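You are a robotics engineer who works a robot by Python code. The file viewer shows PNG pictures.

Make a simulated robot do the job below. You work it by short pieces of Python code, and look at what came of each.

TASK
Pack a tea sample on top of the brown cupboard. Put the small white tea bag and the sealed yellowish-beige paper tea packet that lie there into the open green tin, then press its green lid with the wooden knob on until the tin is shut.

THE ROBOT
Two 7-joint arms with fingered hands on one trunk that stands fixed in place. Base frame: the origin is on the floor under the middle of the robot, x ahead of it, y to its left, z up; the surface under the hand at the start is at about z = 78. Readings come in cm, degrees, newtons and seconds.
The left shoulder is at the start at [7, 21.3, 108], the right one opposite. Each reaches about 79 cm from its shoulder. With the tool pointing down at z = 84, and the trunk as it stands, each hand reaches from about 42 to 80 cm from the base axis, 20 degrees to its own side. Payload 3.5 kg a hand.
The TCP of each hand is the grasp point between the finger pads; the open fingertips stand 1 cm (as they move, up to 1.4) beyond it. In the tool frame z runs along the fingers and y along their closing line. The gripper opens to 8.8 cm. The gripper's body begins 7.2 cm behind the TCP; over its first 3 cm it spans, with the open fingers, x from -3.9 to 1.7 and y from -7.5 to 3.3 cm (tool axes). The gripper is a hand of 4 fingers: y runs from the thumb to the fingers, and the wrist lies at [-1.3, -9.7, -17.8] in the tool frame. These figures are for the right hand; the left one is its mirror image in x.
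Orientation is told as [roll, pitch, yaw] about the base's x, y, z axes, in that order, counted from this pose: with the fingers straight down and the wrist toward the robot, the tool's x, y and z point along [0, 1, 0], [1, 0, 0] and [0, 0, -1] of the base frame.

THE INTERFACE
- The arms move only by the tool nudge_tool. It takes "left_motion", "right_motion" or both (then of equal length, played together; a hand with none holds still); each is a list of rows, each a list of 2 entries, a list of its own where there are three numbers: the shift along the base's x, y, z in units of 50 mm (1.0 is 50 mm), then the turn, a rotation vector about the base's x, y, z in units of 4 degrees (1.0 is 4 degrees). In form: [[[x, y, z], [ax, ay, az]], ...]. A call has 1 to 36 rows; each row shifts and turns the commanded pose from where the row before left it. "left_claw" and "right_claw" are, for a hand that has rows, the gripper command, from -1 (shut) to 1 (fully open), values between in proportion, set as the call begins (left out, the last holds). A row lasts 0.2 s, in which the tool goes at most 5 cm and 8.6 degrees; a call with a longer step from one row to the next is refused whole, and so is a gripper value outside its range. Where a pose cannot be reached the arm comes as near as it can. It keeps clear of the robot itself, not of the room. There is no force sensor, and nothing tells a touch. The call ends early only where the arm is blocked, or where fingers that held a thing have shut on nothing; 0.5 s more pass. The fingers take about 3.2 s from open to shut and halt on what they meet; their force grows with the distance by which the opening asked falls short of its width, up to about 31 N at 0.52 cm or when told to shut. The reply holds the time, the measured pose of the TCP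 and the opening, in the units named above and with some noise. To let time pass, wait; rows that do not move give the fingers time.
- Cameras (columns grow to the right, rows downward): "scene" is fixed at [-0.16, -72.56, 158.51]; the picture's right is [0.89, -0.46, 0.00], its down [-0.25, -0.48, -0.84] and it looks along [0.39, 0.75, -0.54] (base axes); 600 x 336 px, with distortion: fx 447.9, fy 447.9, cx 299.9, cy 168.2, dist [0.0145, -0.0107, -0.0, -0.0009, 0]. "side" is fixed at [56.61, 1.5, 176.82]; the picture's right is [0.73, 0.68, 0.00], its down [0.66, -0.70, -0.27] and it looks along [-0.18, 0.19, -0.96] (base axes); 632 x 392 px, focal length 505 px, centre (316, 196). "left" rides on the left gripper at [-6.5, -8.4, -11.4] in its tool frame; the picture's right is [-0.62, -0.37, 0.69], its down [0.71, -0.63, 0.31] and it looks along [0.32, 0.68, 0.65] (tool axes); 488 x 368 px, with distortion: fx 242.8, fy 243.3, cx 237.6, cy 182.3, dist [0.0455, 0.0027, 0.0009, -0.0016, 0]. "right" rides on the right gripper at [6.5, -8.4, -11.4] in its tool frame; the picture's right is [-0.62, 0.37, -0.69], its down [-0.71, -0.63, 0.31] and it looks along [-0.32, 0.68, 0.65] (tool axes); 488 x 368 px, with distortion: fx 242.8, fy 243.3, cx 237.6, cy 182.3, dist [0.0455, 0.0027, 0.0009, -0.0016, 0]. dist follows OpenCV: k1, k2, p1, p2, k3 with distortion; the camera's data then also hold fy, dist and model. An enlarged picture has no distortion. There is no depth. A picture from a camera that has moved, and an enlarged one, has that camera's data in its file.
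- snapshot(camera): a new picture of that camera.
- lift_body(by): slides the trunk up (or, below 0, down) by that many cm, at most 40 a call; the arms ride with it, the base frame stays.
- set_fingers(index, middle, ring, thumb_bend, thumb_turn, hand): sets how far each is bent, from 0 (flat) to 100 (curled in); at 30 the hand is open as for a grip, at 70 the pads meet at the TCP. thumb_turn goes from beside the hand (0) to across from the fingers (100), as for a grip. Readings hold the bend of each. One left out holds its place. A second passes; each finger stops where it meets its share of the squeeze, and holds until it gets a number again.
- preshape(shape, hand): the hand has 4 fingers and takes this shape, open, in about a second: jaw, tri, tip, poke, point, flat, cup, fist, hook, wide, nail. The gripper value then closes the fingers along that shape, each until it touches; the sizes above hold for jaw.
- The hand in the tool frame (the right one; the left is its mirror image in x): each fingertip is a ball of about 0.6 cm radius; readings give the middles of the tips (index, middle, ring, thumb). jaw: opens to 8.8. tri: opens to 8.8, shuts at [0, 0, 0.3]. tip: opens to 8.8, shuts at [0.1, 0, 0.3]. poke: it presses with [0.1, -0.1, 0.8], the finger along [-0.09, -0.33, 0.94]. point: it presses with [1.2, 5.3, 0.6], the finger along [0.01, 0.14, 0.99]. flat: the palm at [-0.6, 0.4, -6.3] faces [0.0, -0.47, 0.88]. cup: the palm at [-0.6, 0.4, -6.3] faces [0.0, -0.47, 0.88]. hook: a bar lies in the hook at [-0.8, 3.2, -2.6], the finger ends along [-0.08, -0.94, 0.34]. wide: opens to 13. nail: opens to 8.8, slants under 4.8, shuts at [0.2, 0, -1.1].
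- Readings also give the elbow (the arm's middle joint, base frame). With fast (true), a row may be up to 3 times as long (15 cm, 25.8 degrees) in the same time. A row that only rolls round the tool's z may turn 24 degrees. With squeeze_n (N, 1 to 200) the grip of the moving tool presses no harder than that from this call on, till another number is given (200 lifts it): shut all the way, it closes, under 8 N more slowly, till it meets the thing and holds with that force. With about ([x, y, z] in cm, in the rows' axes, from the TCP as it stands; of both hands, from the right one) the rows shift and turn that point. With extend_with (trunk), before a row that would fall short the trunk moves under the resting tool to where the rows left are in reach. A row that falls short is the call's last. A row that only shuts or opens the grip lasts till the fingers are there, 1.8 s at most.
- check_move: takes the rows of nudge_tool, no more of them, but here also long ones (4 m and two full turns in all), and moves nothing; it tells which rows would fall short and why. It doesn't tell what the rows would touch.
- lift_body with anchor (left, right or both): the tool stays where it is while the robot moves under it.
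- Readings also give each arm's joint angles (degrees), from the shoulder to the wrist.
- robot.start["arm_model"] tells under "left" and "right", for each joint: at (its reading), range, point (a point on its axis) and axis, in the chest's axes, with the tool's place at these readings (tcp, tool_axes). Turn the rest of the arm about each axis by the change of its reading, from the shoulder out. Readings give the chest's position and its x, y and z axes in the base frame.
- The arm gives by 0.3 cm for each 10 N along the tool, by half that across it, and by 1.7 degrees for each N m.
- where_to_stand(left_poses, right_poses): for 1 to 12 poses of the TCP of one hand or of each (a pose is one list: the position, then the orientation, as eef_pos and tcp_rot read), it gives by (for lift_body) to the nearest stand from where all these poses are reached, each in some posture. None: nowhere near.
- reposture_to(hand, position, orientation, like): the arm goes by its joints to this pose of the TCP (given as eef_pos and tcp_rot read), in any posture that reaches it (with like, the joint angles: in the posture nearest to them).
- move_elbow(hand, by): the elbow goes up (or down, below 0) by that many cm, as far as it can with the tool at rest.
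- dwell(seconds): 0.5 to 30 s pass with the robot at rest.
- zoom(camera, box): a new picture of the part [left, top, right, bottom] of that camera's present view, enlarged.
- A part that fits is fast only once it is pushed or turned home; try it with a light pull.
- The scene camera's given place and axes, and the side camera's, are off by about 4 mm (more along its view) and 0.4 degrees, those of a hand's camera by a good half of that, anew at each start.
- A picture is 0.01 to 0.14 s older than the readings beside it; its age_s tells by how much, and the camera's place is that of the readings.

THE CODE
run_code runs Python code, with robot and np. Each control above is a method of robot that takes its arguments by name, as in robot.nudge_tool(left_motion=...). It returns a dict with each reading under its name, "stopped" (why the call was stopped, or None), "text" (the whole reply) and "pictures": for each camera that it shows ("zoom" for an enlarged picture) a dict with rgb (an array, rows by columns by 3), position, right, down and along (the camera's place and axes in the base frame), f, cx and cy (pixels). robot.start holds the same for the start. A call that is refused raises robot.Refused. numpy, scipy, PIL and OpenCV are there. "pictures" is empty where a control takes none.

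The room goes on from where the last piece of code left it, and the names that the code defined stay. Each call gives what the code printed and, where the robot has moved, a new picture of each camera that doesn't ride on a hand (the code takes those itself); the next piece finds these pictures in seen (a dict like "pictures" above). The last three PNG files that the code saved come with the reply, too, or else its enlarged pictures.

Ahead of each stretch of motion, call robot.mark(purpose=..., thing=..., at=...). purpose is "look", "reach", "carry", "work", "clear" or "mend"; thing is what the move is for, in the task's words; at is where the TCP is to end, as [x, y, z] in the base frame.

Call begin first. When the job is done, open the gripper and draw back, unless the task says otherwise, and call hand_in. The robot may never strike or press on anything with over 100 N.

Request:
begin()

```text
The code runs in /workdir/runs/start0.
time: 0.0
left_eef_pos: [43.04, 36.82, 118.07]
left_tcp_rot: [0.0, 0.1, 0.0]
left_finger_gap: 8.72
left_shape: jaw
left_bend: [30.0, 30.0, 30.0, 30.0, 97.0]
left_fingertips: [[-0.51, 4.91, 0.21], [0.91, 5.01, 0.28], [2.29, 5.04, -0.05], [-0.02, -4.93, 0.13]]
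left_joint angles: [169.9, -7.9, -57.7, 96.2, -60.2, -39.4, 3.4]
left_elbow: [13.75, 19.62, 136.57]
right_eef_pos: [57.2, -6.45, 117.05]
right_tcp_rot: [-0.1, 0.1, 0.0]
right_finger_gap: 8.76
right_shape: jaw
right_bend: [30.0, 30.0, 30.0, 30.0, 97.0]
right_fingertips: [[0.49, 4.86, 0.29], [-0.96, 5.02, 0.3], [-2.31, 4.99, 0.05], [-0.01, -5.05, 0.07]]
right_joint angles: [155.0, -1.9, 36.6, 69.3, 45.4, -43.8, -14.4]
right_elbow: [21.43, -18.51, 133.88]
trunk travel left (down, up): [-64.3, 19.7]
chest position: [0.18, 0.06, 107.93]
chest axes: [[1.0, 0.0, -0.0026], [0.0, 1.0, -0.0008], [0.0026, 0.0008, 1.0]]
at 0 s; pictures: scene, side
```

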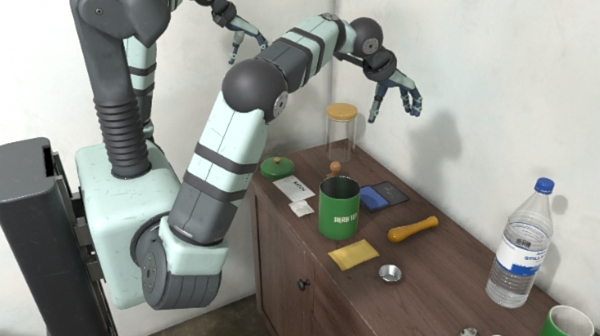

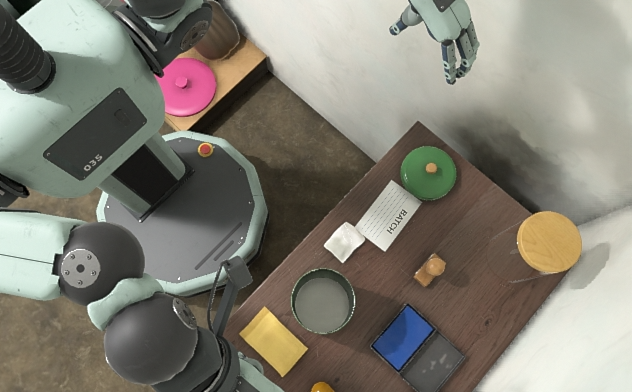

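```python
import json
print(robot.start.keys())
for c,p in robot.start['pictures'].items():
    print(c,{k:v for k,v in p.items() if k!='rgb'})
print(robot.start['arm_model'])
from PIL import Image
z1=robot.zoom(camera='side',box=[220,190,420,390])
z2=robot.zoom(camera='scene',box=[240,130,420,290])
z3=robot.zoom(camera='side',box=[350,110,500,260])
for z in (z1,z2,z3):
    print({k:(v if k!='rgb' else v.shape) for k,v in z['pictures']['zoom'].items()})
```

```text
dict_keys(['stopped', 'text', 'time', 'left_eef_pos', 'left_tcp_rot', 'left_finger_gap', 'left_shape', 'left_bend', 'left_fingertips', 'left_joint angles', 'left_elbow', 'right_eef_pos', 'right_tcp_rot', 'right_finger_gap', 'right_shape', 'right_bend', 'right_fingertips', 'right_joint angles', 'right_elbow', 'trunk travel left (down, up)', 'chest position', 'chest axes', 'pictures', 'arm_model'])
scene {'position': array([ -0.16, -72.56, 158.51]), 'right': array([ 0.8857, -0.4643,  0.    ]), 'down': array([-0.25  , -0.4769, -0.8426]), 'along': array([ 0.3913,  0.7463, -0.5385]), 'f': 447.9, 'cx': 299.9, 'cy': 168.2, 'fy': 447.9, 'dist': array([ 0.0145, -0.0107, -0.    , -0.0009,  0.    ]), 'model': 'radial', 'age_s': 0.024}
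right {'position': array([4.8740e+01, 8.0000e-02, 1.2836e+02]), 'right': array([ 0.3699, -0.6192,  0.6926]), 'down': array([-0.6297, -0.7152, -0.3032]), 'along': array([ 0.6832, -0.3239, -0.6545]), 'f': 242.8, 'cx': 237.6, 'cy': 182.3, 'fy': 243.3, 'dist': array([ 0.0455,  0.0027,  0.0009, -0.0016,  0.    ]), 'model': 'radial', 'age_s': 0.036}
left {'position': array([ 34.71,  30.41, 129.51]), 'right': array([-0.3699, -0.6202, -0.6918]), 'down': array([-0.6302,  0.7145, -0.3036]), 'along': array([ 0.6827,  0.3236, -0.6552]), 'f': 242.8, 'cx': 237.6, 'cy': 182.3, 'fy': 243.3, 'dist': array([ 0.0455,  0.0027,  0.0009, -0.0016,  0.    ]), 'model': 'radial', 'age_s': 0.02}
side {'position': array([ 56.61,   1.5 , 176.82]), 'right': array([0.7301, 0.6834, 0.    ]), 'down': array([ 0.6588, -0.7038, -0.2659]), 'along': array([-0.1817,  0.1941, -0.964 ]), 'f': 504.7, 'cx': 316.0, 'cy': 196.0, 'age_s': 0.048}
{'left': {'at': [169.85, -7.9, -57.68, 96.19, -60.18, -39.41, 3.45], 'range': [[-66.0, 170.0], [-23.0, 147.0], [-147.0, 147.0], [2.0, 144.0], [-84.0, 84.0], [-115.0, 115.0], [-172.0, 172.0]], 'point': [[6.72, 14.46, 0.04], [6.72, 21.2, 0.05], [8.25, 19.98, 8.68], [13.38, 19.54, 28.9], [25.68, 38.18, 29.87], [32.71, 37.9, 28.19], [36.04, 37.91, 23.81]], 'axis': [[0.0, -1.0, -0.0008], [-0.9848, -0.0001, 0.1737], [-0.172, 0.1383, -0.9753], [-0.8195, 0.5294, 0.2196], [0.2299, -0.0472, 0.9721], [-0.0479, -0.9982, -0.0371], [-0.605, -0.0006, 0.7962]], 'slides': [False, False, False, False, False, False, False], 'tcp': [42.47, 36.66, 10.45], 'tool_axes': [[0.0001, 1.0, 0.0008], [1.0, -0.0001, 0.0041], [0.0041, 0.0008, -1.0]]}, 'right': {'at': [155.01, -1.85, 36.57, 69.32, 45.41, -43.77, -14.45], 'range': [[-66.0, 170.0], [-23.0, 147.0], [-147.0, 147.0], [2.0, 144.0], [-84.0, 84.0],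 [-115.0, 115.0], [-172.0, 172.0]], 'point': [[6.72, -14.62, 0.02], [6.72, -21.37, 0.02], [10.44, -21.09, 8.05], [21.2, -18.72, 25.76], [39.83, -6.64, 28.32], [46.84, -7.89, 27.1], [50.17, -7.89, 22.72]], 'axis': [[0.0, -1.0, -0.0008], [0.9075, 0.0003, -0.4201], [0.4199, 0.0316, 0.907], [-0.5515, 0.8026, 0.2273], [-0.1383, 0.1808, -0.9737], [-0.1986, -0.9683, -0.1516], [0.6051, 0.0006, -0.7962]], 'slides': [False, False, False, False, False, False, False], 'tcp': [56.6, -6.62, 9.35], 'tool_axes': [[0.0, 1.0, 0.0007], [1.0, 0.0, 0.0041], [0.0041, 0.0007, -1.0]]}}
{'position': array([ 56.61,   1.5 , 176.82]), 'right': array([0.7301, 0.6834, 0.    ]), 'down': array([ 0.6588, -0.7038, -0.2659]), 'along': array([-0.1817,  0.1941, -0.964 ]), 'f': 989.2, 'cx': 308.2, 'cy': 11.8, 'age_s': 0.048, 'rgb': (392, 632, 3)}
{'position': array([ -0.16, -72.56, 158.51]), 'right': array([ 0.8857, -0.4643,  0.    ]), 'down': array([-0.25  , -0.4769, -0.8426]), 'along': array([ 0.3913,  0.7463, -0.5385]), 'f': 929.6, 'cx': 237.4, 'cy': 79.2, 'age_s': 0.024, 'rgb': (332, 600, 3)}
{'position': array([ 56.61,   1.5 , 176.82]), 'right': array([0.7301, 0.6834, 0.    ]), 'down': array([ 0.6588, -0.7038, -0.2659]), 'along': array([-0.1817,  0.1941, -0.964 ]), 'f': 1319.0, 'cx': 31.1, 'cy': 224.7, 'age_s': 0.048, 'rgb': (392, 632, 3)}
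at 0 s; pictures: 002_zoom.png, 003_zoom.png, 004_zoom.png
```

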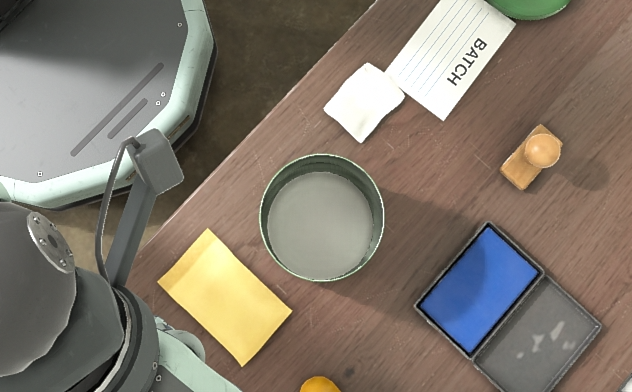

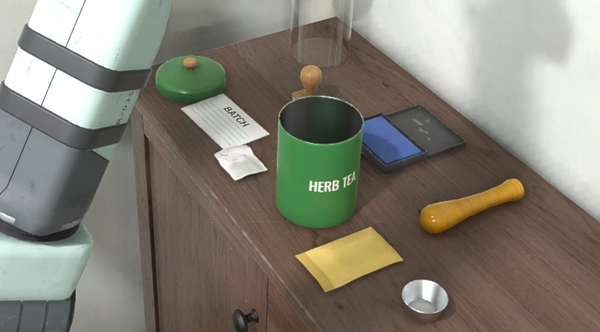

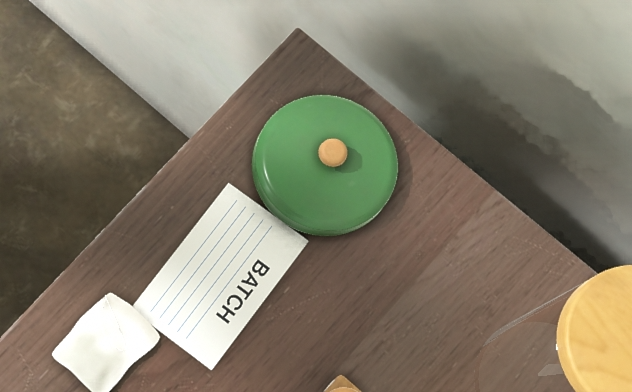

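```python
import cv2
def ray(p,u,v):
    fx=p['f']; fy=p.get('fy',fx)
    if 'dist' in p and p['dist'] is not None:
        K=np.array([[fx,0,p['cx']],[0,fy,p['cy']],[0,0,1.]])
        x,y=cv2.undistortPoints(np.array([[[u,v]]],float),K,np.array(p['dist'],float))[0,0]
    else:
        x=(u-p['cx'])/fx; y=(v-p['cy'])/fy
    d=np.array(p['along'])+x*np.array(p['right'])+y*np.array(p['down'])
    return np.array(p['position'],float),d/np.linalg.norm(d)
def atz(p,u,v,z):
    o,d=ray(p,u,v); return o+d*(z-o[2])/d[2]
def tri(*obs):
    A=np.zeros((3,3));b=np.zeros(3);R=[]
    for p,u,v in obs:
        o,d=ray(p,u,v);M=np.eye(3)-np.outer(d,d);A+=M;b+=M@o;R.append((o,M))
    x=np.linalg.solve(A,b)
    return x,[round(float(np.linalg.norm(M@(x-o))),2) for o,M in R]
def proj(p,X):
    X=np.atleast_2d(np.array(X,float))-p['position']
    c=np.stack([X@p['right'],X@p['down'],X@p['along']],1)
    fx=p['f']; fy=p.get('fy',fx)
    K=np.array([[fx,0,p['cx']],[0,fy,p['cy']],[0,0,1.]])
    d=np.array(p['dist'],float) if 'dist' in p else np.zeros(5)
    return cv2.projectPoints(c,np.zeros(3),np.zeros(3),K,d)[0][:,0]
np.set_printoptions(precision=2,suppress=True)
def Z(cam,box): return robot.zoom(camera=cam,box=box)['pictures']['zoom']
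def save(ims,name,s=1):
    if not isinstance(ims,list): ims=[ims]
    ims=[i['rgb'] if isinstance(i,dict) else i for i in ims]
    h=max(i.shape[0] for i in ims)
    im=np.concatenate([np.pad(i,((0,h-i.shape[0]),(0,0),(0,0))) for i in ims],1)
    if s!=1: im=cv2.resize(im,None,fx=s,fy=s,interpolation=cv2.INTER_CUBIC)
    Image.fromarray(im).save(name)
a_bag=Z('scene',[275,185,335,225]); a_pk=Z('scene',[315,230,395,280]); a_lid=Z('scene',[250,148,310,188])
save(a_bag,'a1.png',2);save(a_pk,'a2.png',2);save(a_lid,'a3.png',2)
for z in (a_bag,a_pk,a_lid): print(z['f'],z['cx'],z['cy'],z['rgb'].shape)
```

```text
3714.6 257.3 -139.3 (332, 600, 3)
2980.1 -66.5 -411.2 (332, 600, 3)
3714.6 464.8 167.5 (332, 600, 3)
at 0 s; pictures: a1.png, a2.png, a3.png
```

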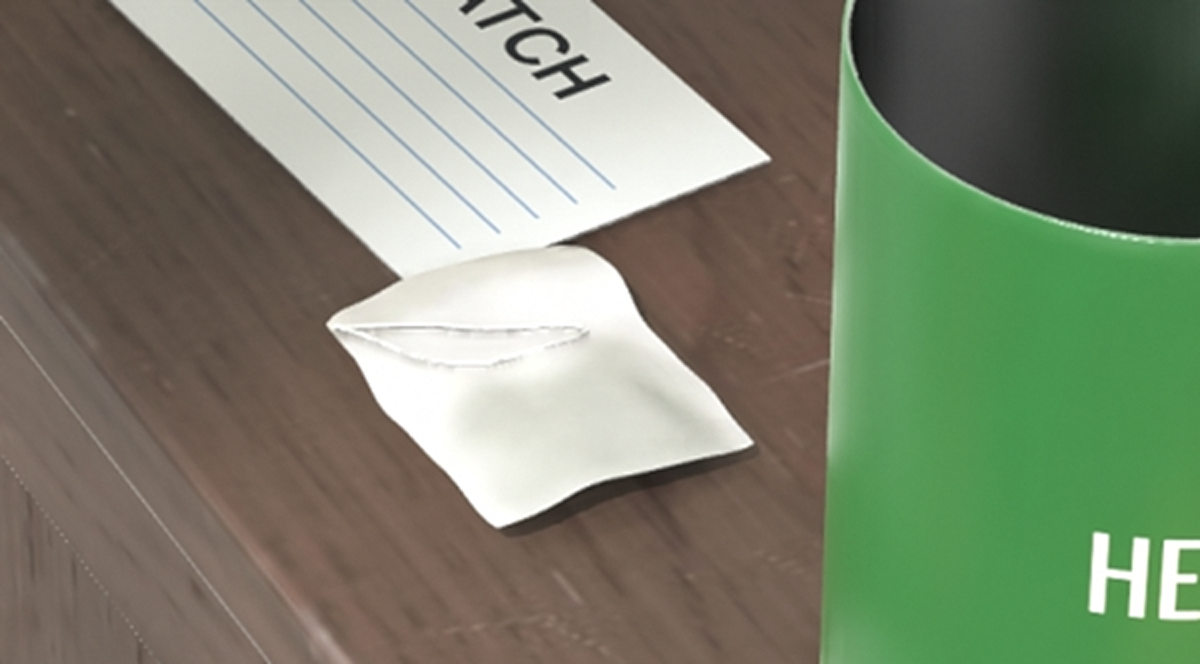

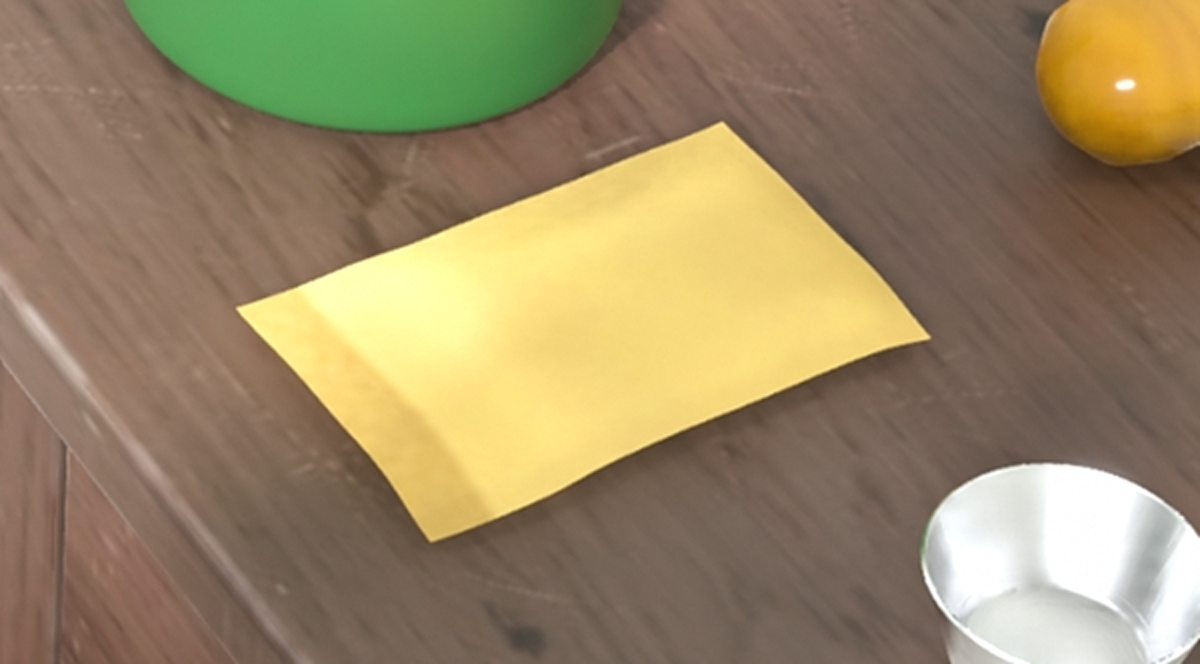

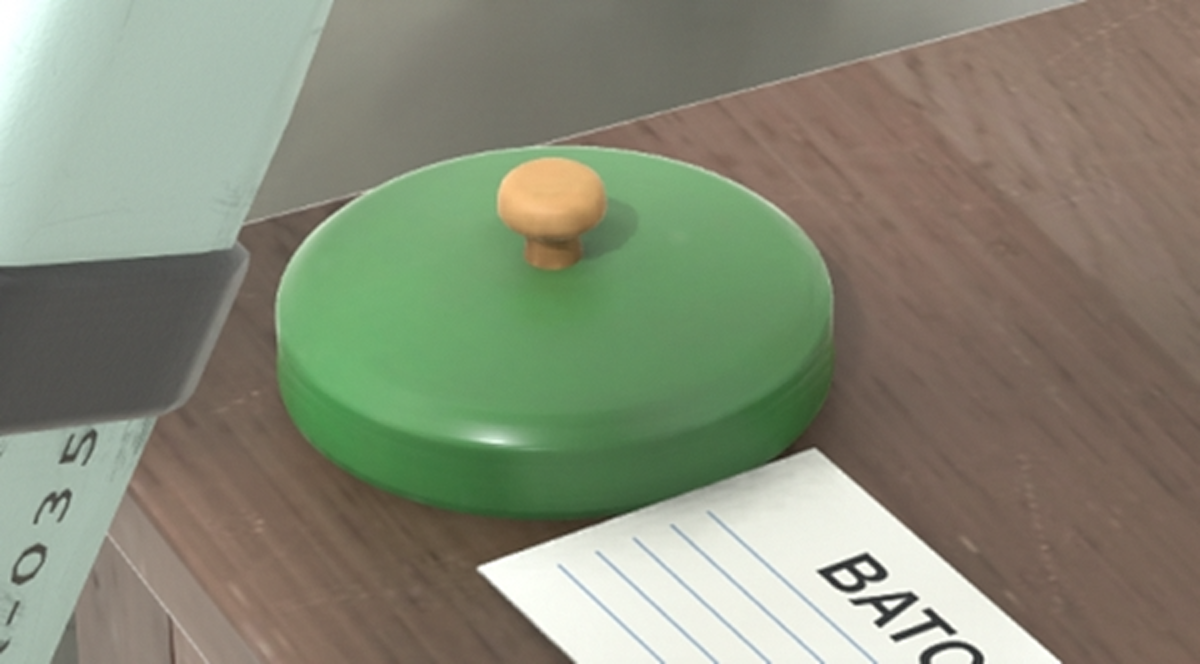

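```python
b_bag=Z('side',[310,208,400,274]); b_pk=Z('side',[230,300,320,384]); b_lid=Z('side',[385,138,470,208])
save(b_bag,'a1.png',2);save(b_pk,'a2.png',2);save(b_lid,'a3.png',2)
```

```text
at 0 s; pictures: a1.png, a2.png, a3.png
```

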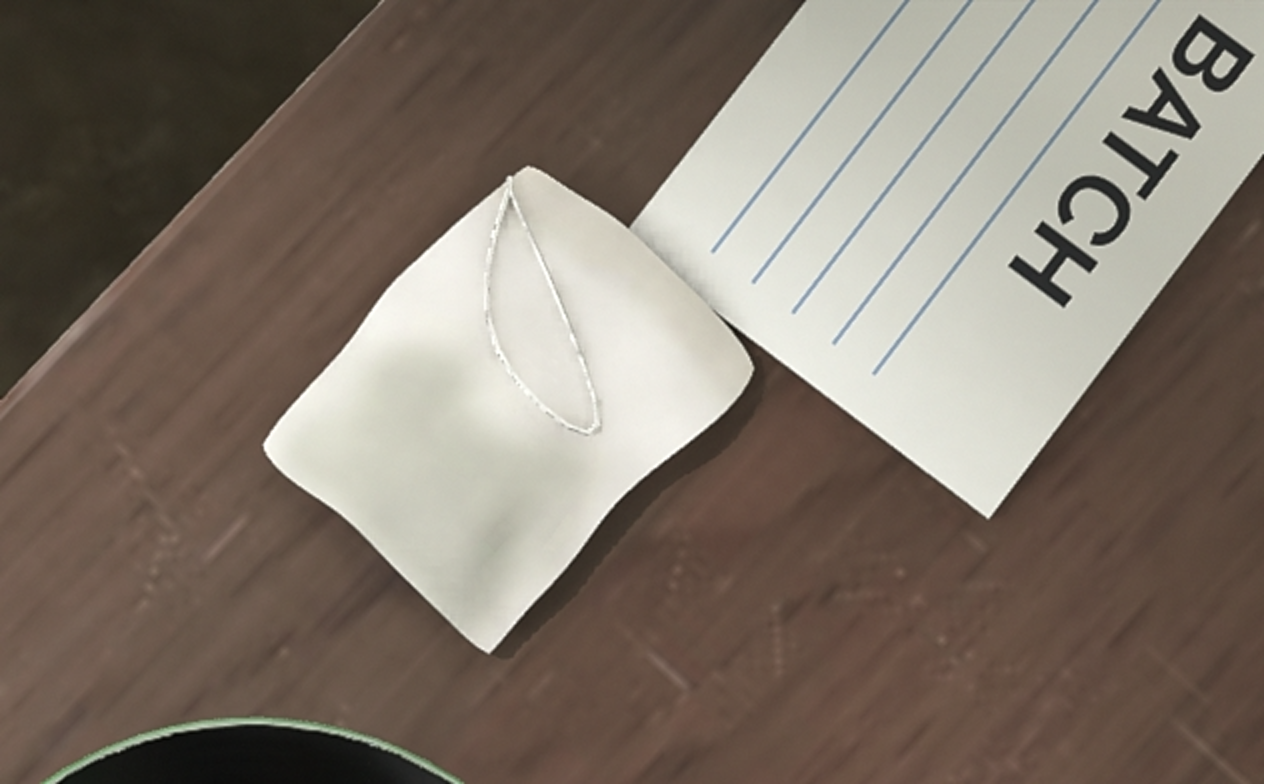

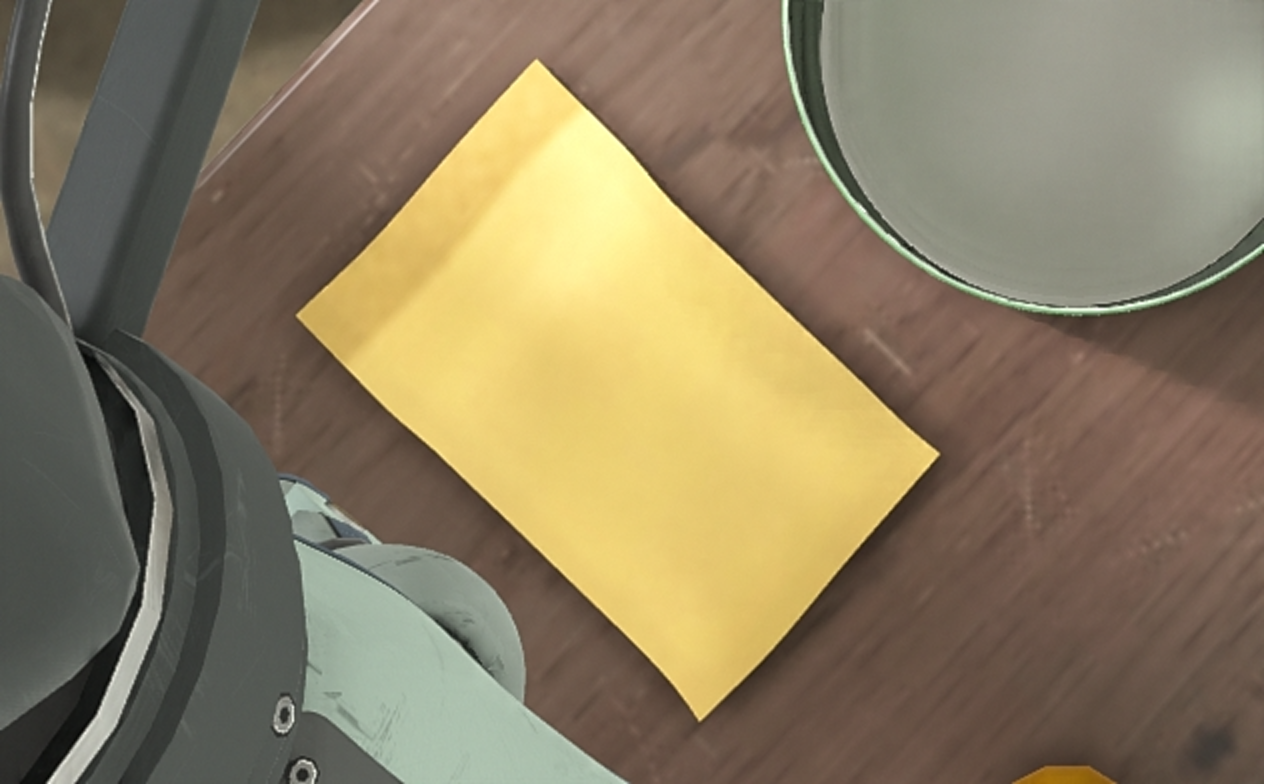

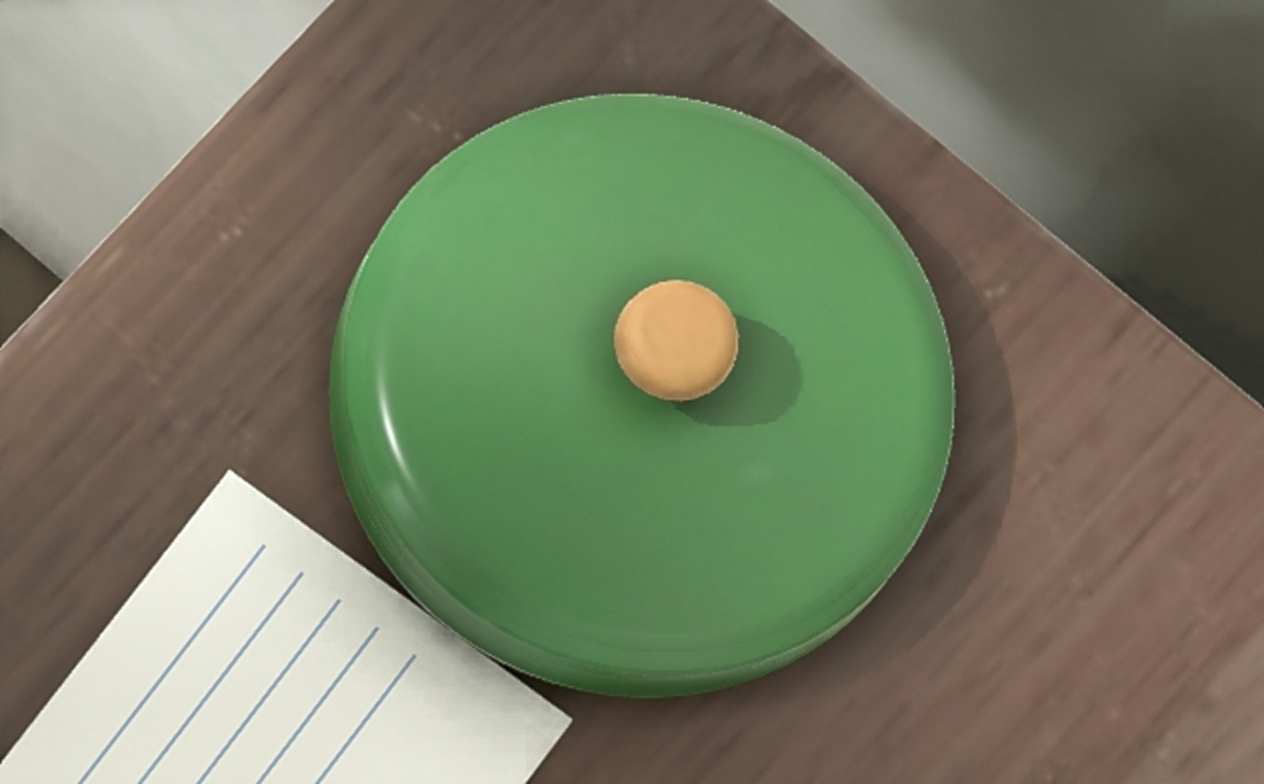

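```python
def T2(a,ua,b,ub,s=2):
    return tri((a,(ua[0]+.5)/s-.5,(ua[1]+.5)/s-.5),(b,(ub[0]+.5)/s-.5,(ub[1]+.5)/s-.5))
print('card',T2(a_bag,(771,159),b_bag,(989,518)),T2(a_lid,(477,568),b_lid,(230,470)),T2(a_lid,(815,449),b_lid,(572,719)))
print('lines',T2(a_bag,(614,188),b_bag,(874,375)),T2(a_bag,(460,248),b_bag,(713,252)))
print('bag')
for ua,ub in [((328,324),(525,166)),((500,527),(263,446)),((753,444),(490,653)),((598,250),(754,368)),((588,331),(594,432))]: print(T2(a_bag,ua,b_bag,ub))
print('pk')
for ua,ub in [((237,308),(537,59)),((431,542),(296,316)),((931,338),(700,721)),((723,122),(940,454))]: print(T2(a_pk,ua,b_pk,ub))
print('knob',T2(a_lid,(552,198),b_lid,(676,340)),T2(a_lid,(552,182),b_lid,(680,335)))
a_tin=Z('scene',[300,168,380,248]); b_tin=Z('side',[280,260,366,342])
save(a_tin,'a1.png',2);save(b_tin,'a2.png',2)
save([robot.start['pictures']['left'],robot.start['pictures']['right']],'a3.png',1.5)
```

```text
card (array([55.38, 22.48, 78.68]), [0.38, 0.38]) (array([46.69, 34.51, 78.63]), [0.4, 0.4]) (array([54.23, 35.16, 78.67]), [0.41, 0.41])
lines (array([52.4 , 22.99, 78.7 ]), [0.4, 0.4]) (array([49.09, 22.71, 78.68]), [0.37, 0.37])
bag
(array([45.85, 21.59, 78.86]), [0.34, 0.34])
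(array([45.89, 15.12, 78.89]), [0.33, 0.33])
(array([50.89, 15.18, 78.81]), [0.36, 0.36])
(array([51.06, 21.57, 78.76]), [0.17, 0.17])
(array([49.7 , 19.01, 79.09]), [0.36, 0.36])
pk
(array([45.63, -1.11, 78.74]), [0.3, 0.3])
(array([45.65, -8.01, 78.72]), [0.29, 0.29])
(array([56.92, -7.96, 78.78]), [0.3, 0.3])
(array([56.9 , -1.08, 78.8 ]), [0.32, 0.32])
knob (array([51.2 , 40.47, 82.35]), [0.42, 0.42]) (array([51.21, 40.44, 82.73]), [0.43, 0.43])
at 0 s; pictures: a1.png, a2.png, a3.png
```

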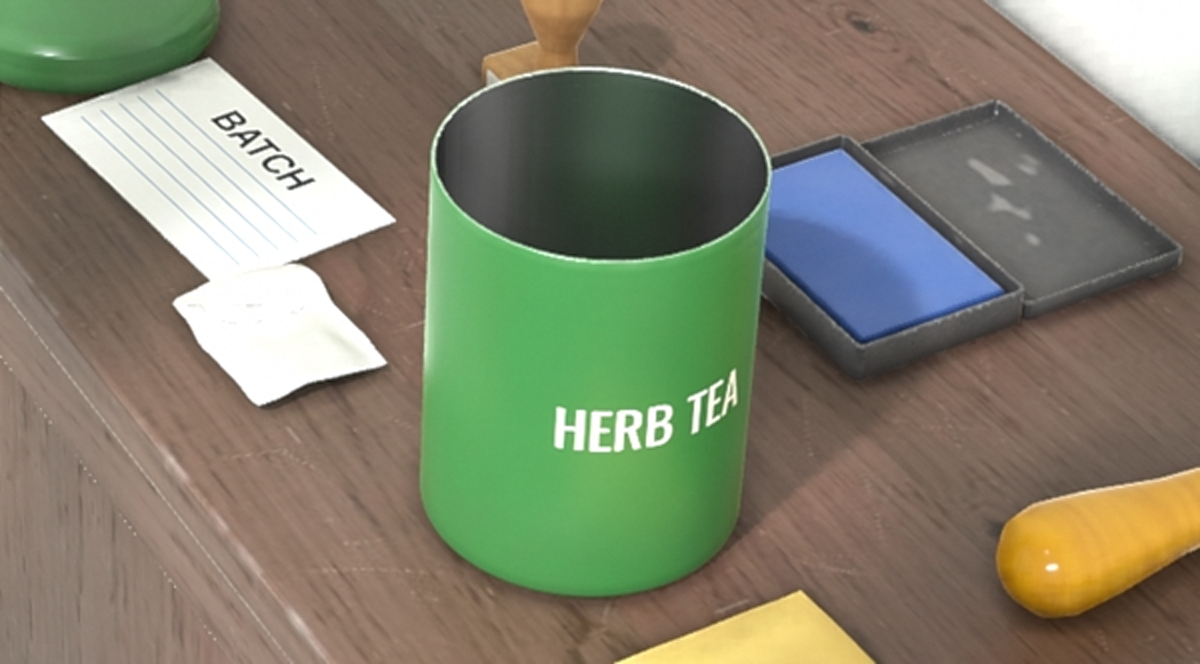

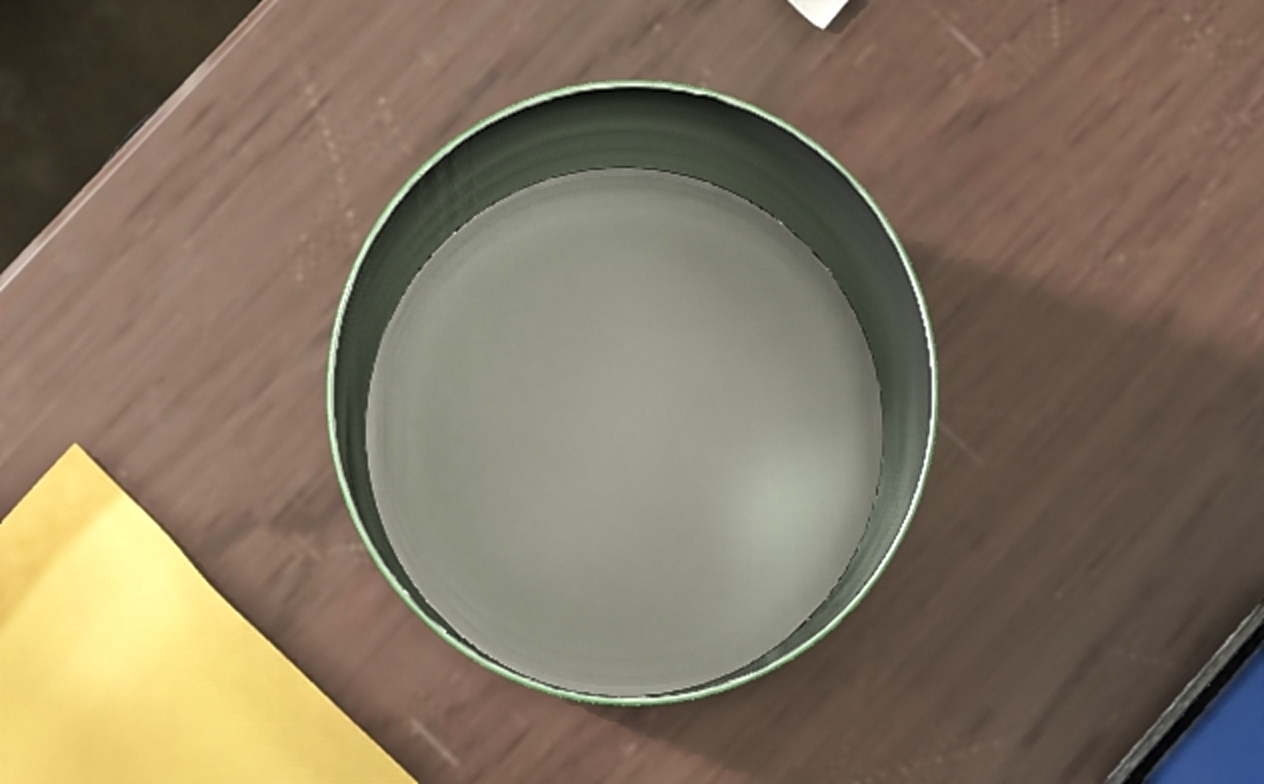

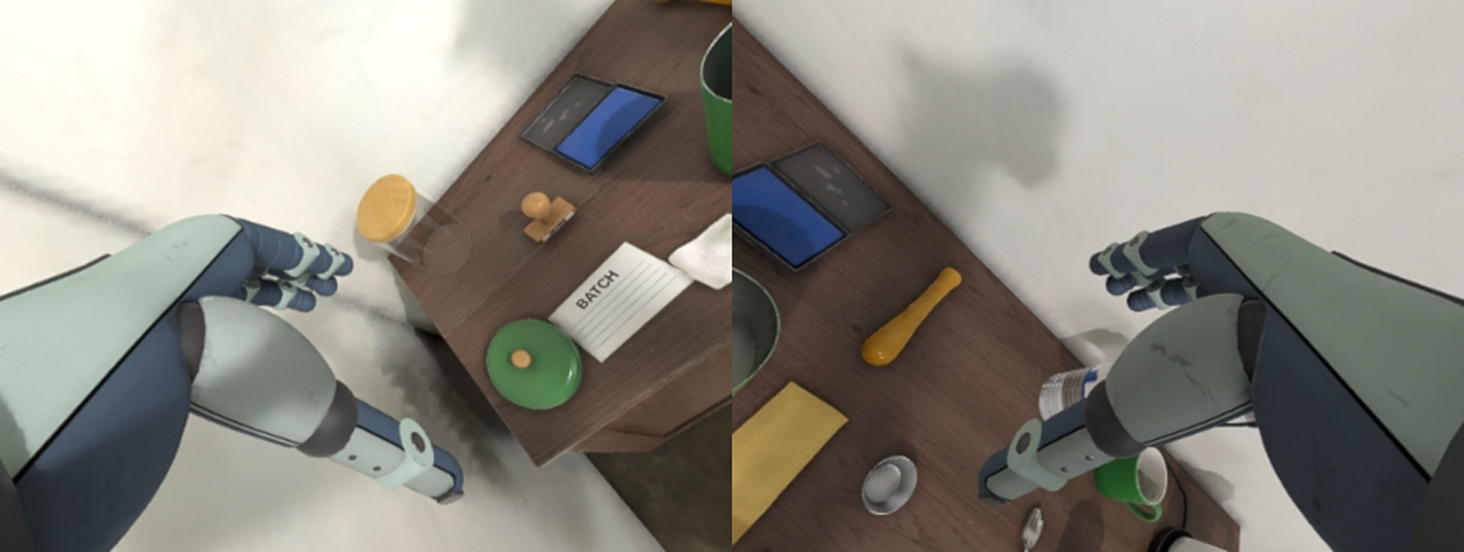

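```python
from scipy.optimize import least_squares
def circfit(obs,x0,fix=None):
    # obs: list of (pic,pts); horizontal circle x,y,z,r
    def res(q):
        r=[]
        for p,pts in obs:
            for u,v in pts:
                X=atz(p,u,v,q[2]); r.append(np.hypot(X[0]-q[0],X[1]-q[1])-q[3])
        if fix:
            for i,val in fix.items(): r.append(100*(q[i]-val))
        return r
    s=least_squares(res,x0); return s.x,np.std(s.fun)
h=lambda L,s=2:[((u+.5)/s-.5,(v+.5)/s-.5) for u,v in L]
rim_a=h([(431,160),(592,67),(773,170),(612,263),(470,218),(740,228),(470,96),(725,101)])
rim_b=h([(327,393),(630,80),(938,390),(635,707)])
print(circfit([(a_tin,rim_a),(b_tin,rim_b)],[55,6,91,5]))
l1=Z('left',[310,140,488,290]); r1=Z('right',[0,160,170,368]); l2=Z('left',[330,0,488,130])
save(l1,'a1.png',2);save(r1,'a2.png',2);save(l2,'a3.png',2)
```

```text
(array([53.33,  6.58, 91.95,  5.3 ]), np.float64(0.2212561974575618))
at 0 s; pictures: a1.png, a2.png, a3.png
```

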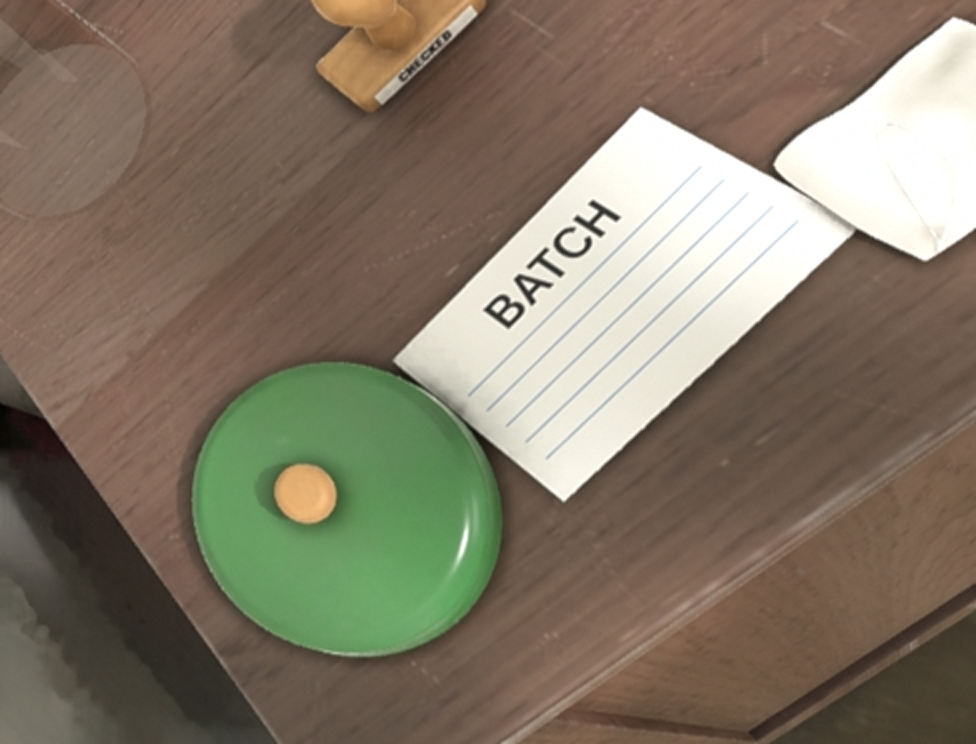

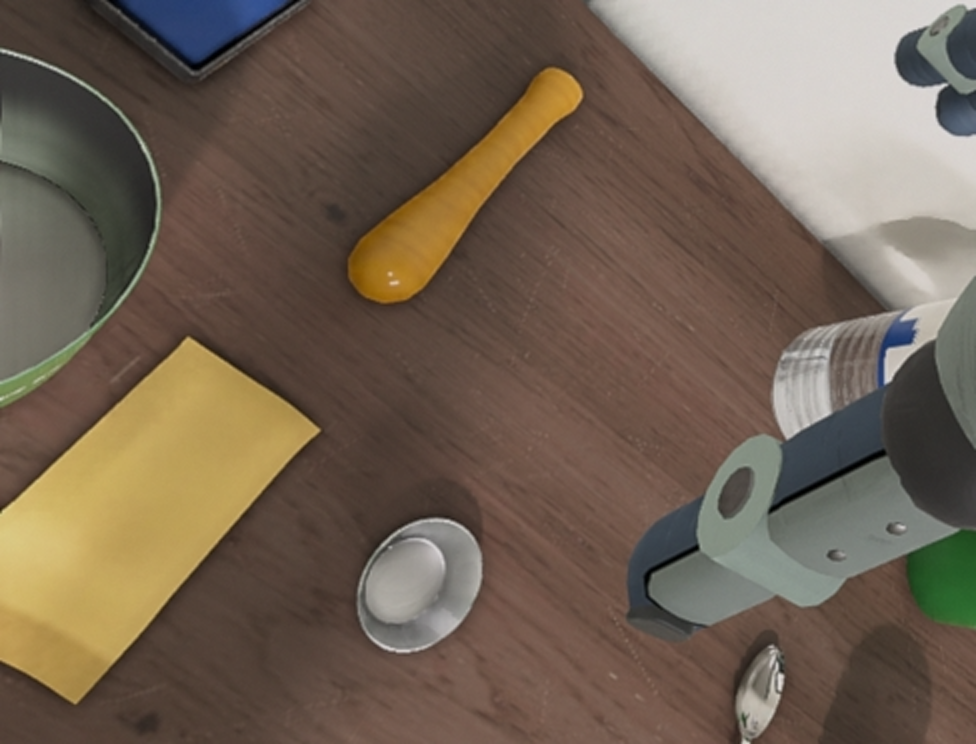

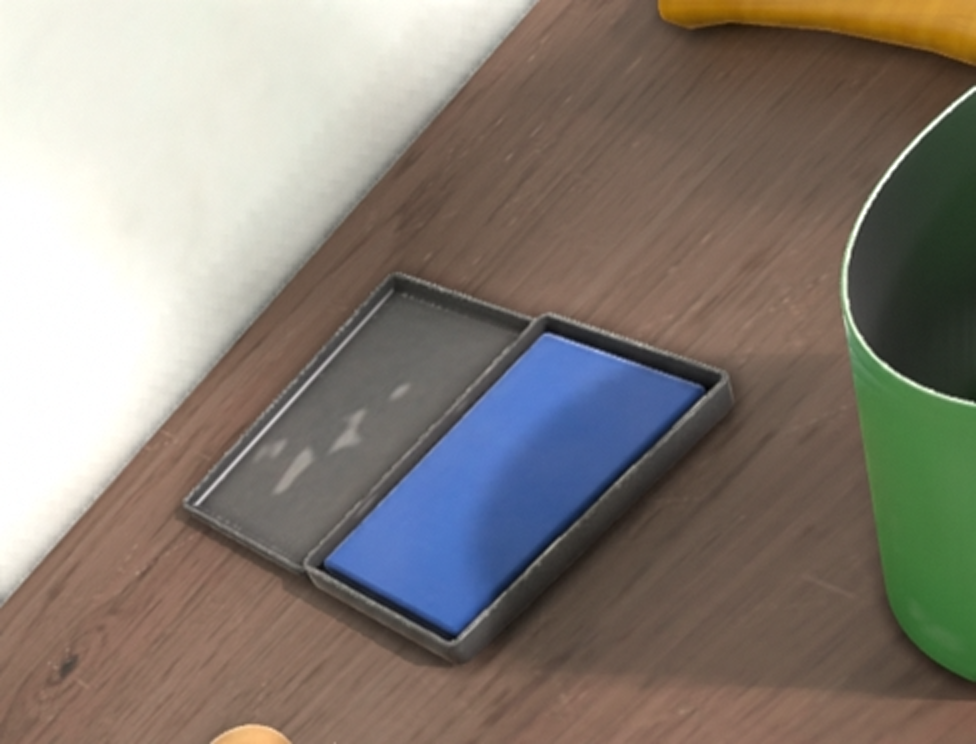

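```python
from scipy.spatial.transform import Rotation as Rot
for p in (a_bag,a_pk,a_lid,a_tin): p['cam']='scene'
for p in (b_bag,b_pk,b_lid,b_tin): p['cam']='side'
l1['cam']=l2['cam']='left'; r1['cam']='right'
CAMS=['scene','side','left','right']
corr={c:np.zeros(6) for c in CAMS}
def C(p,cr=None,cam=None):
    cr=cr or corr
    q=cr[cam or p['cam']]; A=np.stack([p['right'],p['down'],p['along']],1)
    U,_,Vt=np.linalg.svd(A);A=U@Vt
    A2=A@Rot.from_rotvec(np.radians(q[3:])).as_matrix()
    o=dict(p);o['position']=p['position']+A@q[:3];o['right'],o['down'],o['along']=A2.T
    return o
PT={}
def ob(name,p,uv,s=2): PT.setdefault(name,[]).append((p,h([uv],s)[0]))
for n,L in {'c1':[(a_bag,(771,159)),(b_bag,(989,518)),(l1,(641,107))],
 'c2':[(a_lid,(477,568)),(b_lid,(230,470)),(l1,(564,501))],
 'c3':[(a_lid,(815,449)),(b_lid,(572,719)),(l1,(393,361))],
 'c4':[(a_bag,(614,188)),(b_bag,(874,375)),(l1,(701,167))],
 'c5':[(a_bag,(460,248)),(b_bag,(713,252)),(l1,(798,221))],
 'c6':[(a_lid,(558,565)),(b_lid,(264,545)),(l1,(546,459))],
 'c7':[(a_lid,(708,512)),(b_lid,(415,655)),(l1,(469,396))],
 'b1':[(a_bag,(328,324)),(b_bag,(525,166)),(l1,(926,260))],
 'b2':[(a_bag,(500,527)),(b_bag,(263,446))],
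 'b3':[(a_bag,(753,444)),(b_bag,(490,653)),(l1,(953,17))],
 'b4':[(b_bag,(754,368)),(l1,(775,164))],
 'p1':[(a_pk,(237,308)),(b_pk,(537,59))],
 'p2':[(a_pk,(431,542)),(b_pk,(296,316)),(r1,(77,704))],
 'p3':[(a_pk,(931,338)),(b_pk,(700,721)),(r1,(321,430))],
 'p4':[(a_pk,(723,122)),(b_pk,(940,454)),(r1,(188,336))],
 'knob':[(a_lid,(552,198)),(b_lid,(676,340)),(l1,(305,493))],
 }.items():
    for p,uv in L: ob(n,p,uv)
KNOWN=[]
def bundle():
    global corr,P3
    names=list(PT)
    X0=np.array([tri(*[(C(p),*uv) for p,uv in PT[n]])[0] for n in names])
    def res(q):
        cr={c:q[6*i:6*i+6] for i,c in enumerate(CAMS)}
        X=q[24:].reshape(-1,3); r=[]
        for c in CAMS:
            s=np.array([.3,.3,.5,.3,.3,.3])*(1 if c in('scene','side') else .55)
            r+=list(cr[c]/s)
        for n,x in zip(names,X):
            for p,uv in PT[n]:
                o,d=ray(C(p,cr),*uv); r+=list(np.cross(d,x-o)/(0.03 if p['cam'] in('scene','side') else 0.06))
        zs=[x[2] for n,x in zip(names,X) if n[0]=='c']; r+=list((zs-np.mean(zs))/0.02)
        for p,uv,x,s in KNOWN:
            o,d=ray(C(p,cr),*uv); r+=list(np.cross(d,x-o)/s)
        return np.array(r)
    s=least_squares(res,np.r_[np.concatenate([corr[c] for c in CAMS]),X0.ravel()])
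    corr={c:s.x[6*i:6*i+6] for i,c in enumerate(CAMS)}
    P3=dict(zip(names,s.x[24:].reshape(-1,3)))
    sd=np.sqrt(np.diag(np.linalg.inv(s.jac.T@s.jac)))[24:].reshape(-1,3)
    print(corr,s.cost)
    for n,e in zip(names,sd): print(n,P3[n],e)
bundle()
print(circfit([(C(a_tin),rim_a),(C(b_tin),rim_b)],[55,6,91,5]))
print(circfit([(C(a_tin),rim_a),(C(b_tin),rim_b),(C(r1),h([(161,205),(100,92),(90,335),(10,50)])),(C(l2),h([(842,280),(900,160),(900,380)]))],[55,6,91,5]))
s_l=Z('side',[380,0,500,95]); s_r=Z('scene',[350,50,440,130]); s_l2=Z('scene',[205,5,285,75])
s_l['cam']='side';s_r['cam']=s_l2['cam']='scene'
def Rm(rpy): return Rot.from_euler('xyz',rpy,degrees=True).as_matrix()@np.array([[0,1,0],[1,0,0],[0,0,-1.]]).T
def tips(r,hand): return np.array(r[hand+'_eef_pos'])+np.array(r[hand+'_fingertips'])@Rm(r[hand+'_tcp_rot']).T
def draw(p,X,s=2,rad=0.6,im=None,col=(255,0,0)):
    if im is None: im=cv2.resize(p['rgb'],None,fx=s,fy=s,interpolation=cv2.INTER_CUBIC)
    q=C(p)
    for x,uv in zip(np.atleast_2d(X),proj(q,X)):
        rr=rad*q['f']/((x-q['position'])@q['along'])*s
        cv2.circle(im,tuple(int(round(((t+.5)*s-.5)*16)) for t in uv),max(16,int(rr*16)),col,1,cv2.LINE_AA,4)
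    return im
st=robot.start
save(draw(s_l,tips(st,'left')),'a1.png');save(draw(s_r,tips(st,'right')),'a2.png');save(draw(s_l2,tips(st,'left')),'a3.png')
```

```text
{'scene': array([ 0.04, -0.07,  0.01, -0.09,  0.31, -0.04]), 'side': array([-0.06,  0.01,  0.01, -0.05, -0.07, -0.09]), 'left': array([ 0.04,  0.04, -0.1 , -0.06,  0.04,  0.02]), 'right': array([ 0.02, -0.05,  0.09,  0.02,  0.04,  0.05])} 4.1275866700042325
c1 [55.61 22.07 78.79] [0.2  0.16 0.34]
c2 [46.94 34.02 78.8 ] [0.19 0.19 0.34]
c3 [54.47 34.69 78.8 ] [0.21 0.2  0.35]
c4 [52.64 22.58 78.8 ] [0.19 0.16 0.34]
c5 [49.33 22.29 78.79] [0.19 0.16 0.34]
c6 [48.33 33.38 78.8 ] [0.19 0.19 0.34]
c7 [51.65 33.67 78.8 ] [0.2  0.19 0.35]
b1 [46.1  21.19 78.97] [0.18 0.16 0.33]
b2 [46.13 14.73 79.01] [0.18 0.15 0.33]
b3 [51.13 14.79 78.92] [0.19 0.15 0.33]
b4 [51.14 21.26 78.91] [0.19 0.16 0.36]
p1 [45.86 -1.45 78.83] [0.17 0.15 0.32]
p2 [45.88 -8.35 78.81] [0.17 0.16 0.32]
p3 [57.15 -8.29 78.82] [0.19 0.17 0.32]
p4 [57.13 -1.42 78.85] [0.19 0.16 0.33]
knob [51.44 39.97 82.49] [0.2  0.21 0.35]
(array([53.64,  6.17, 91.99,  5.29]), np.float64(0.03002168413852064))
(array([53.61,  6.17, 91.99,  5.28]), np.float64(0.041020266870198226))
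at 0 s; pictures: a1.png, a2.png, a3.png
```

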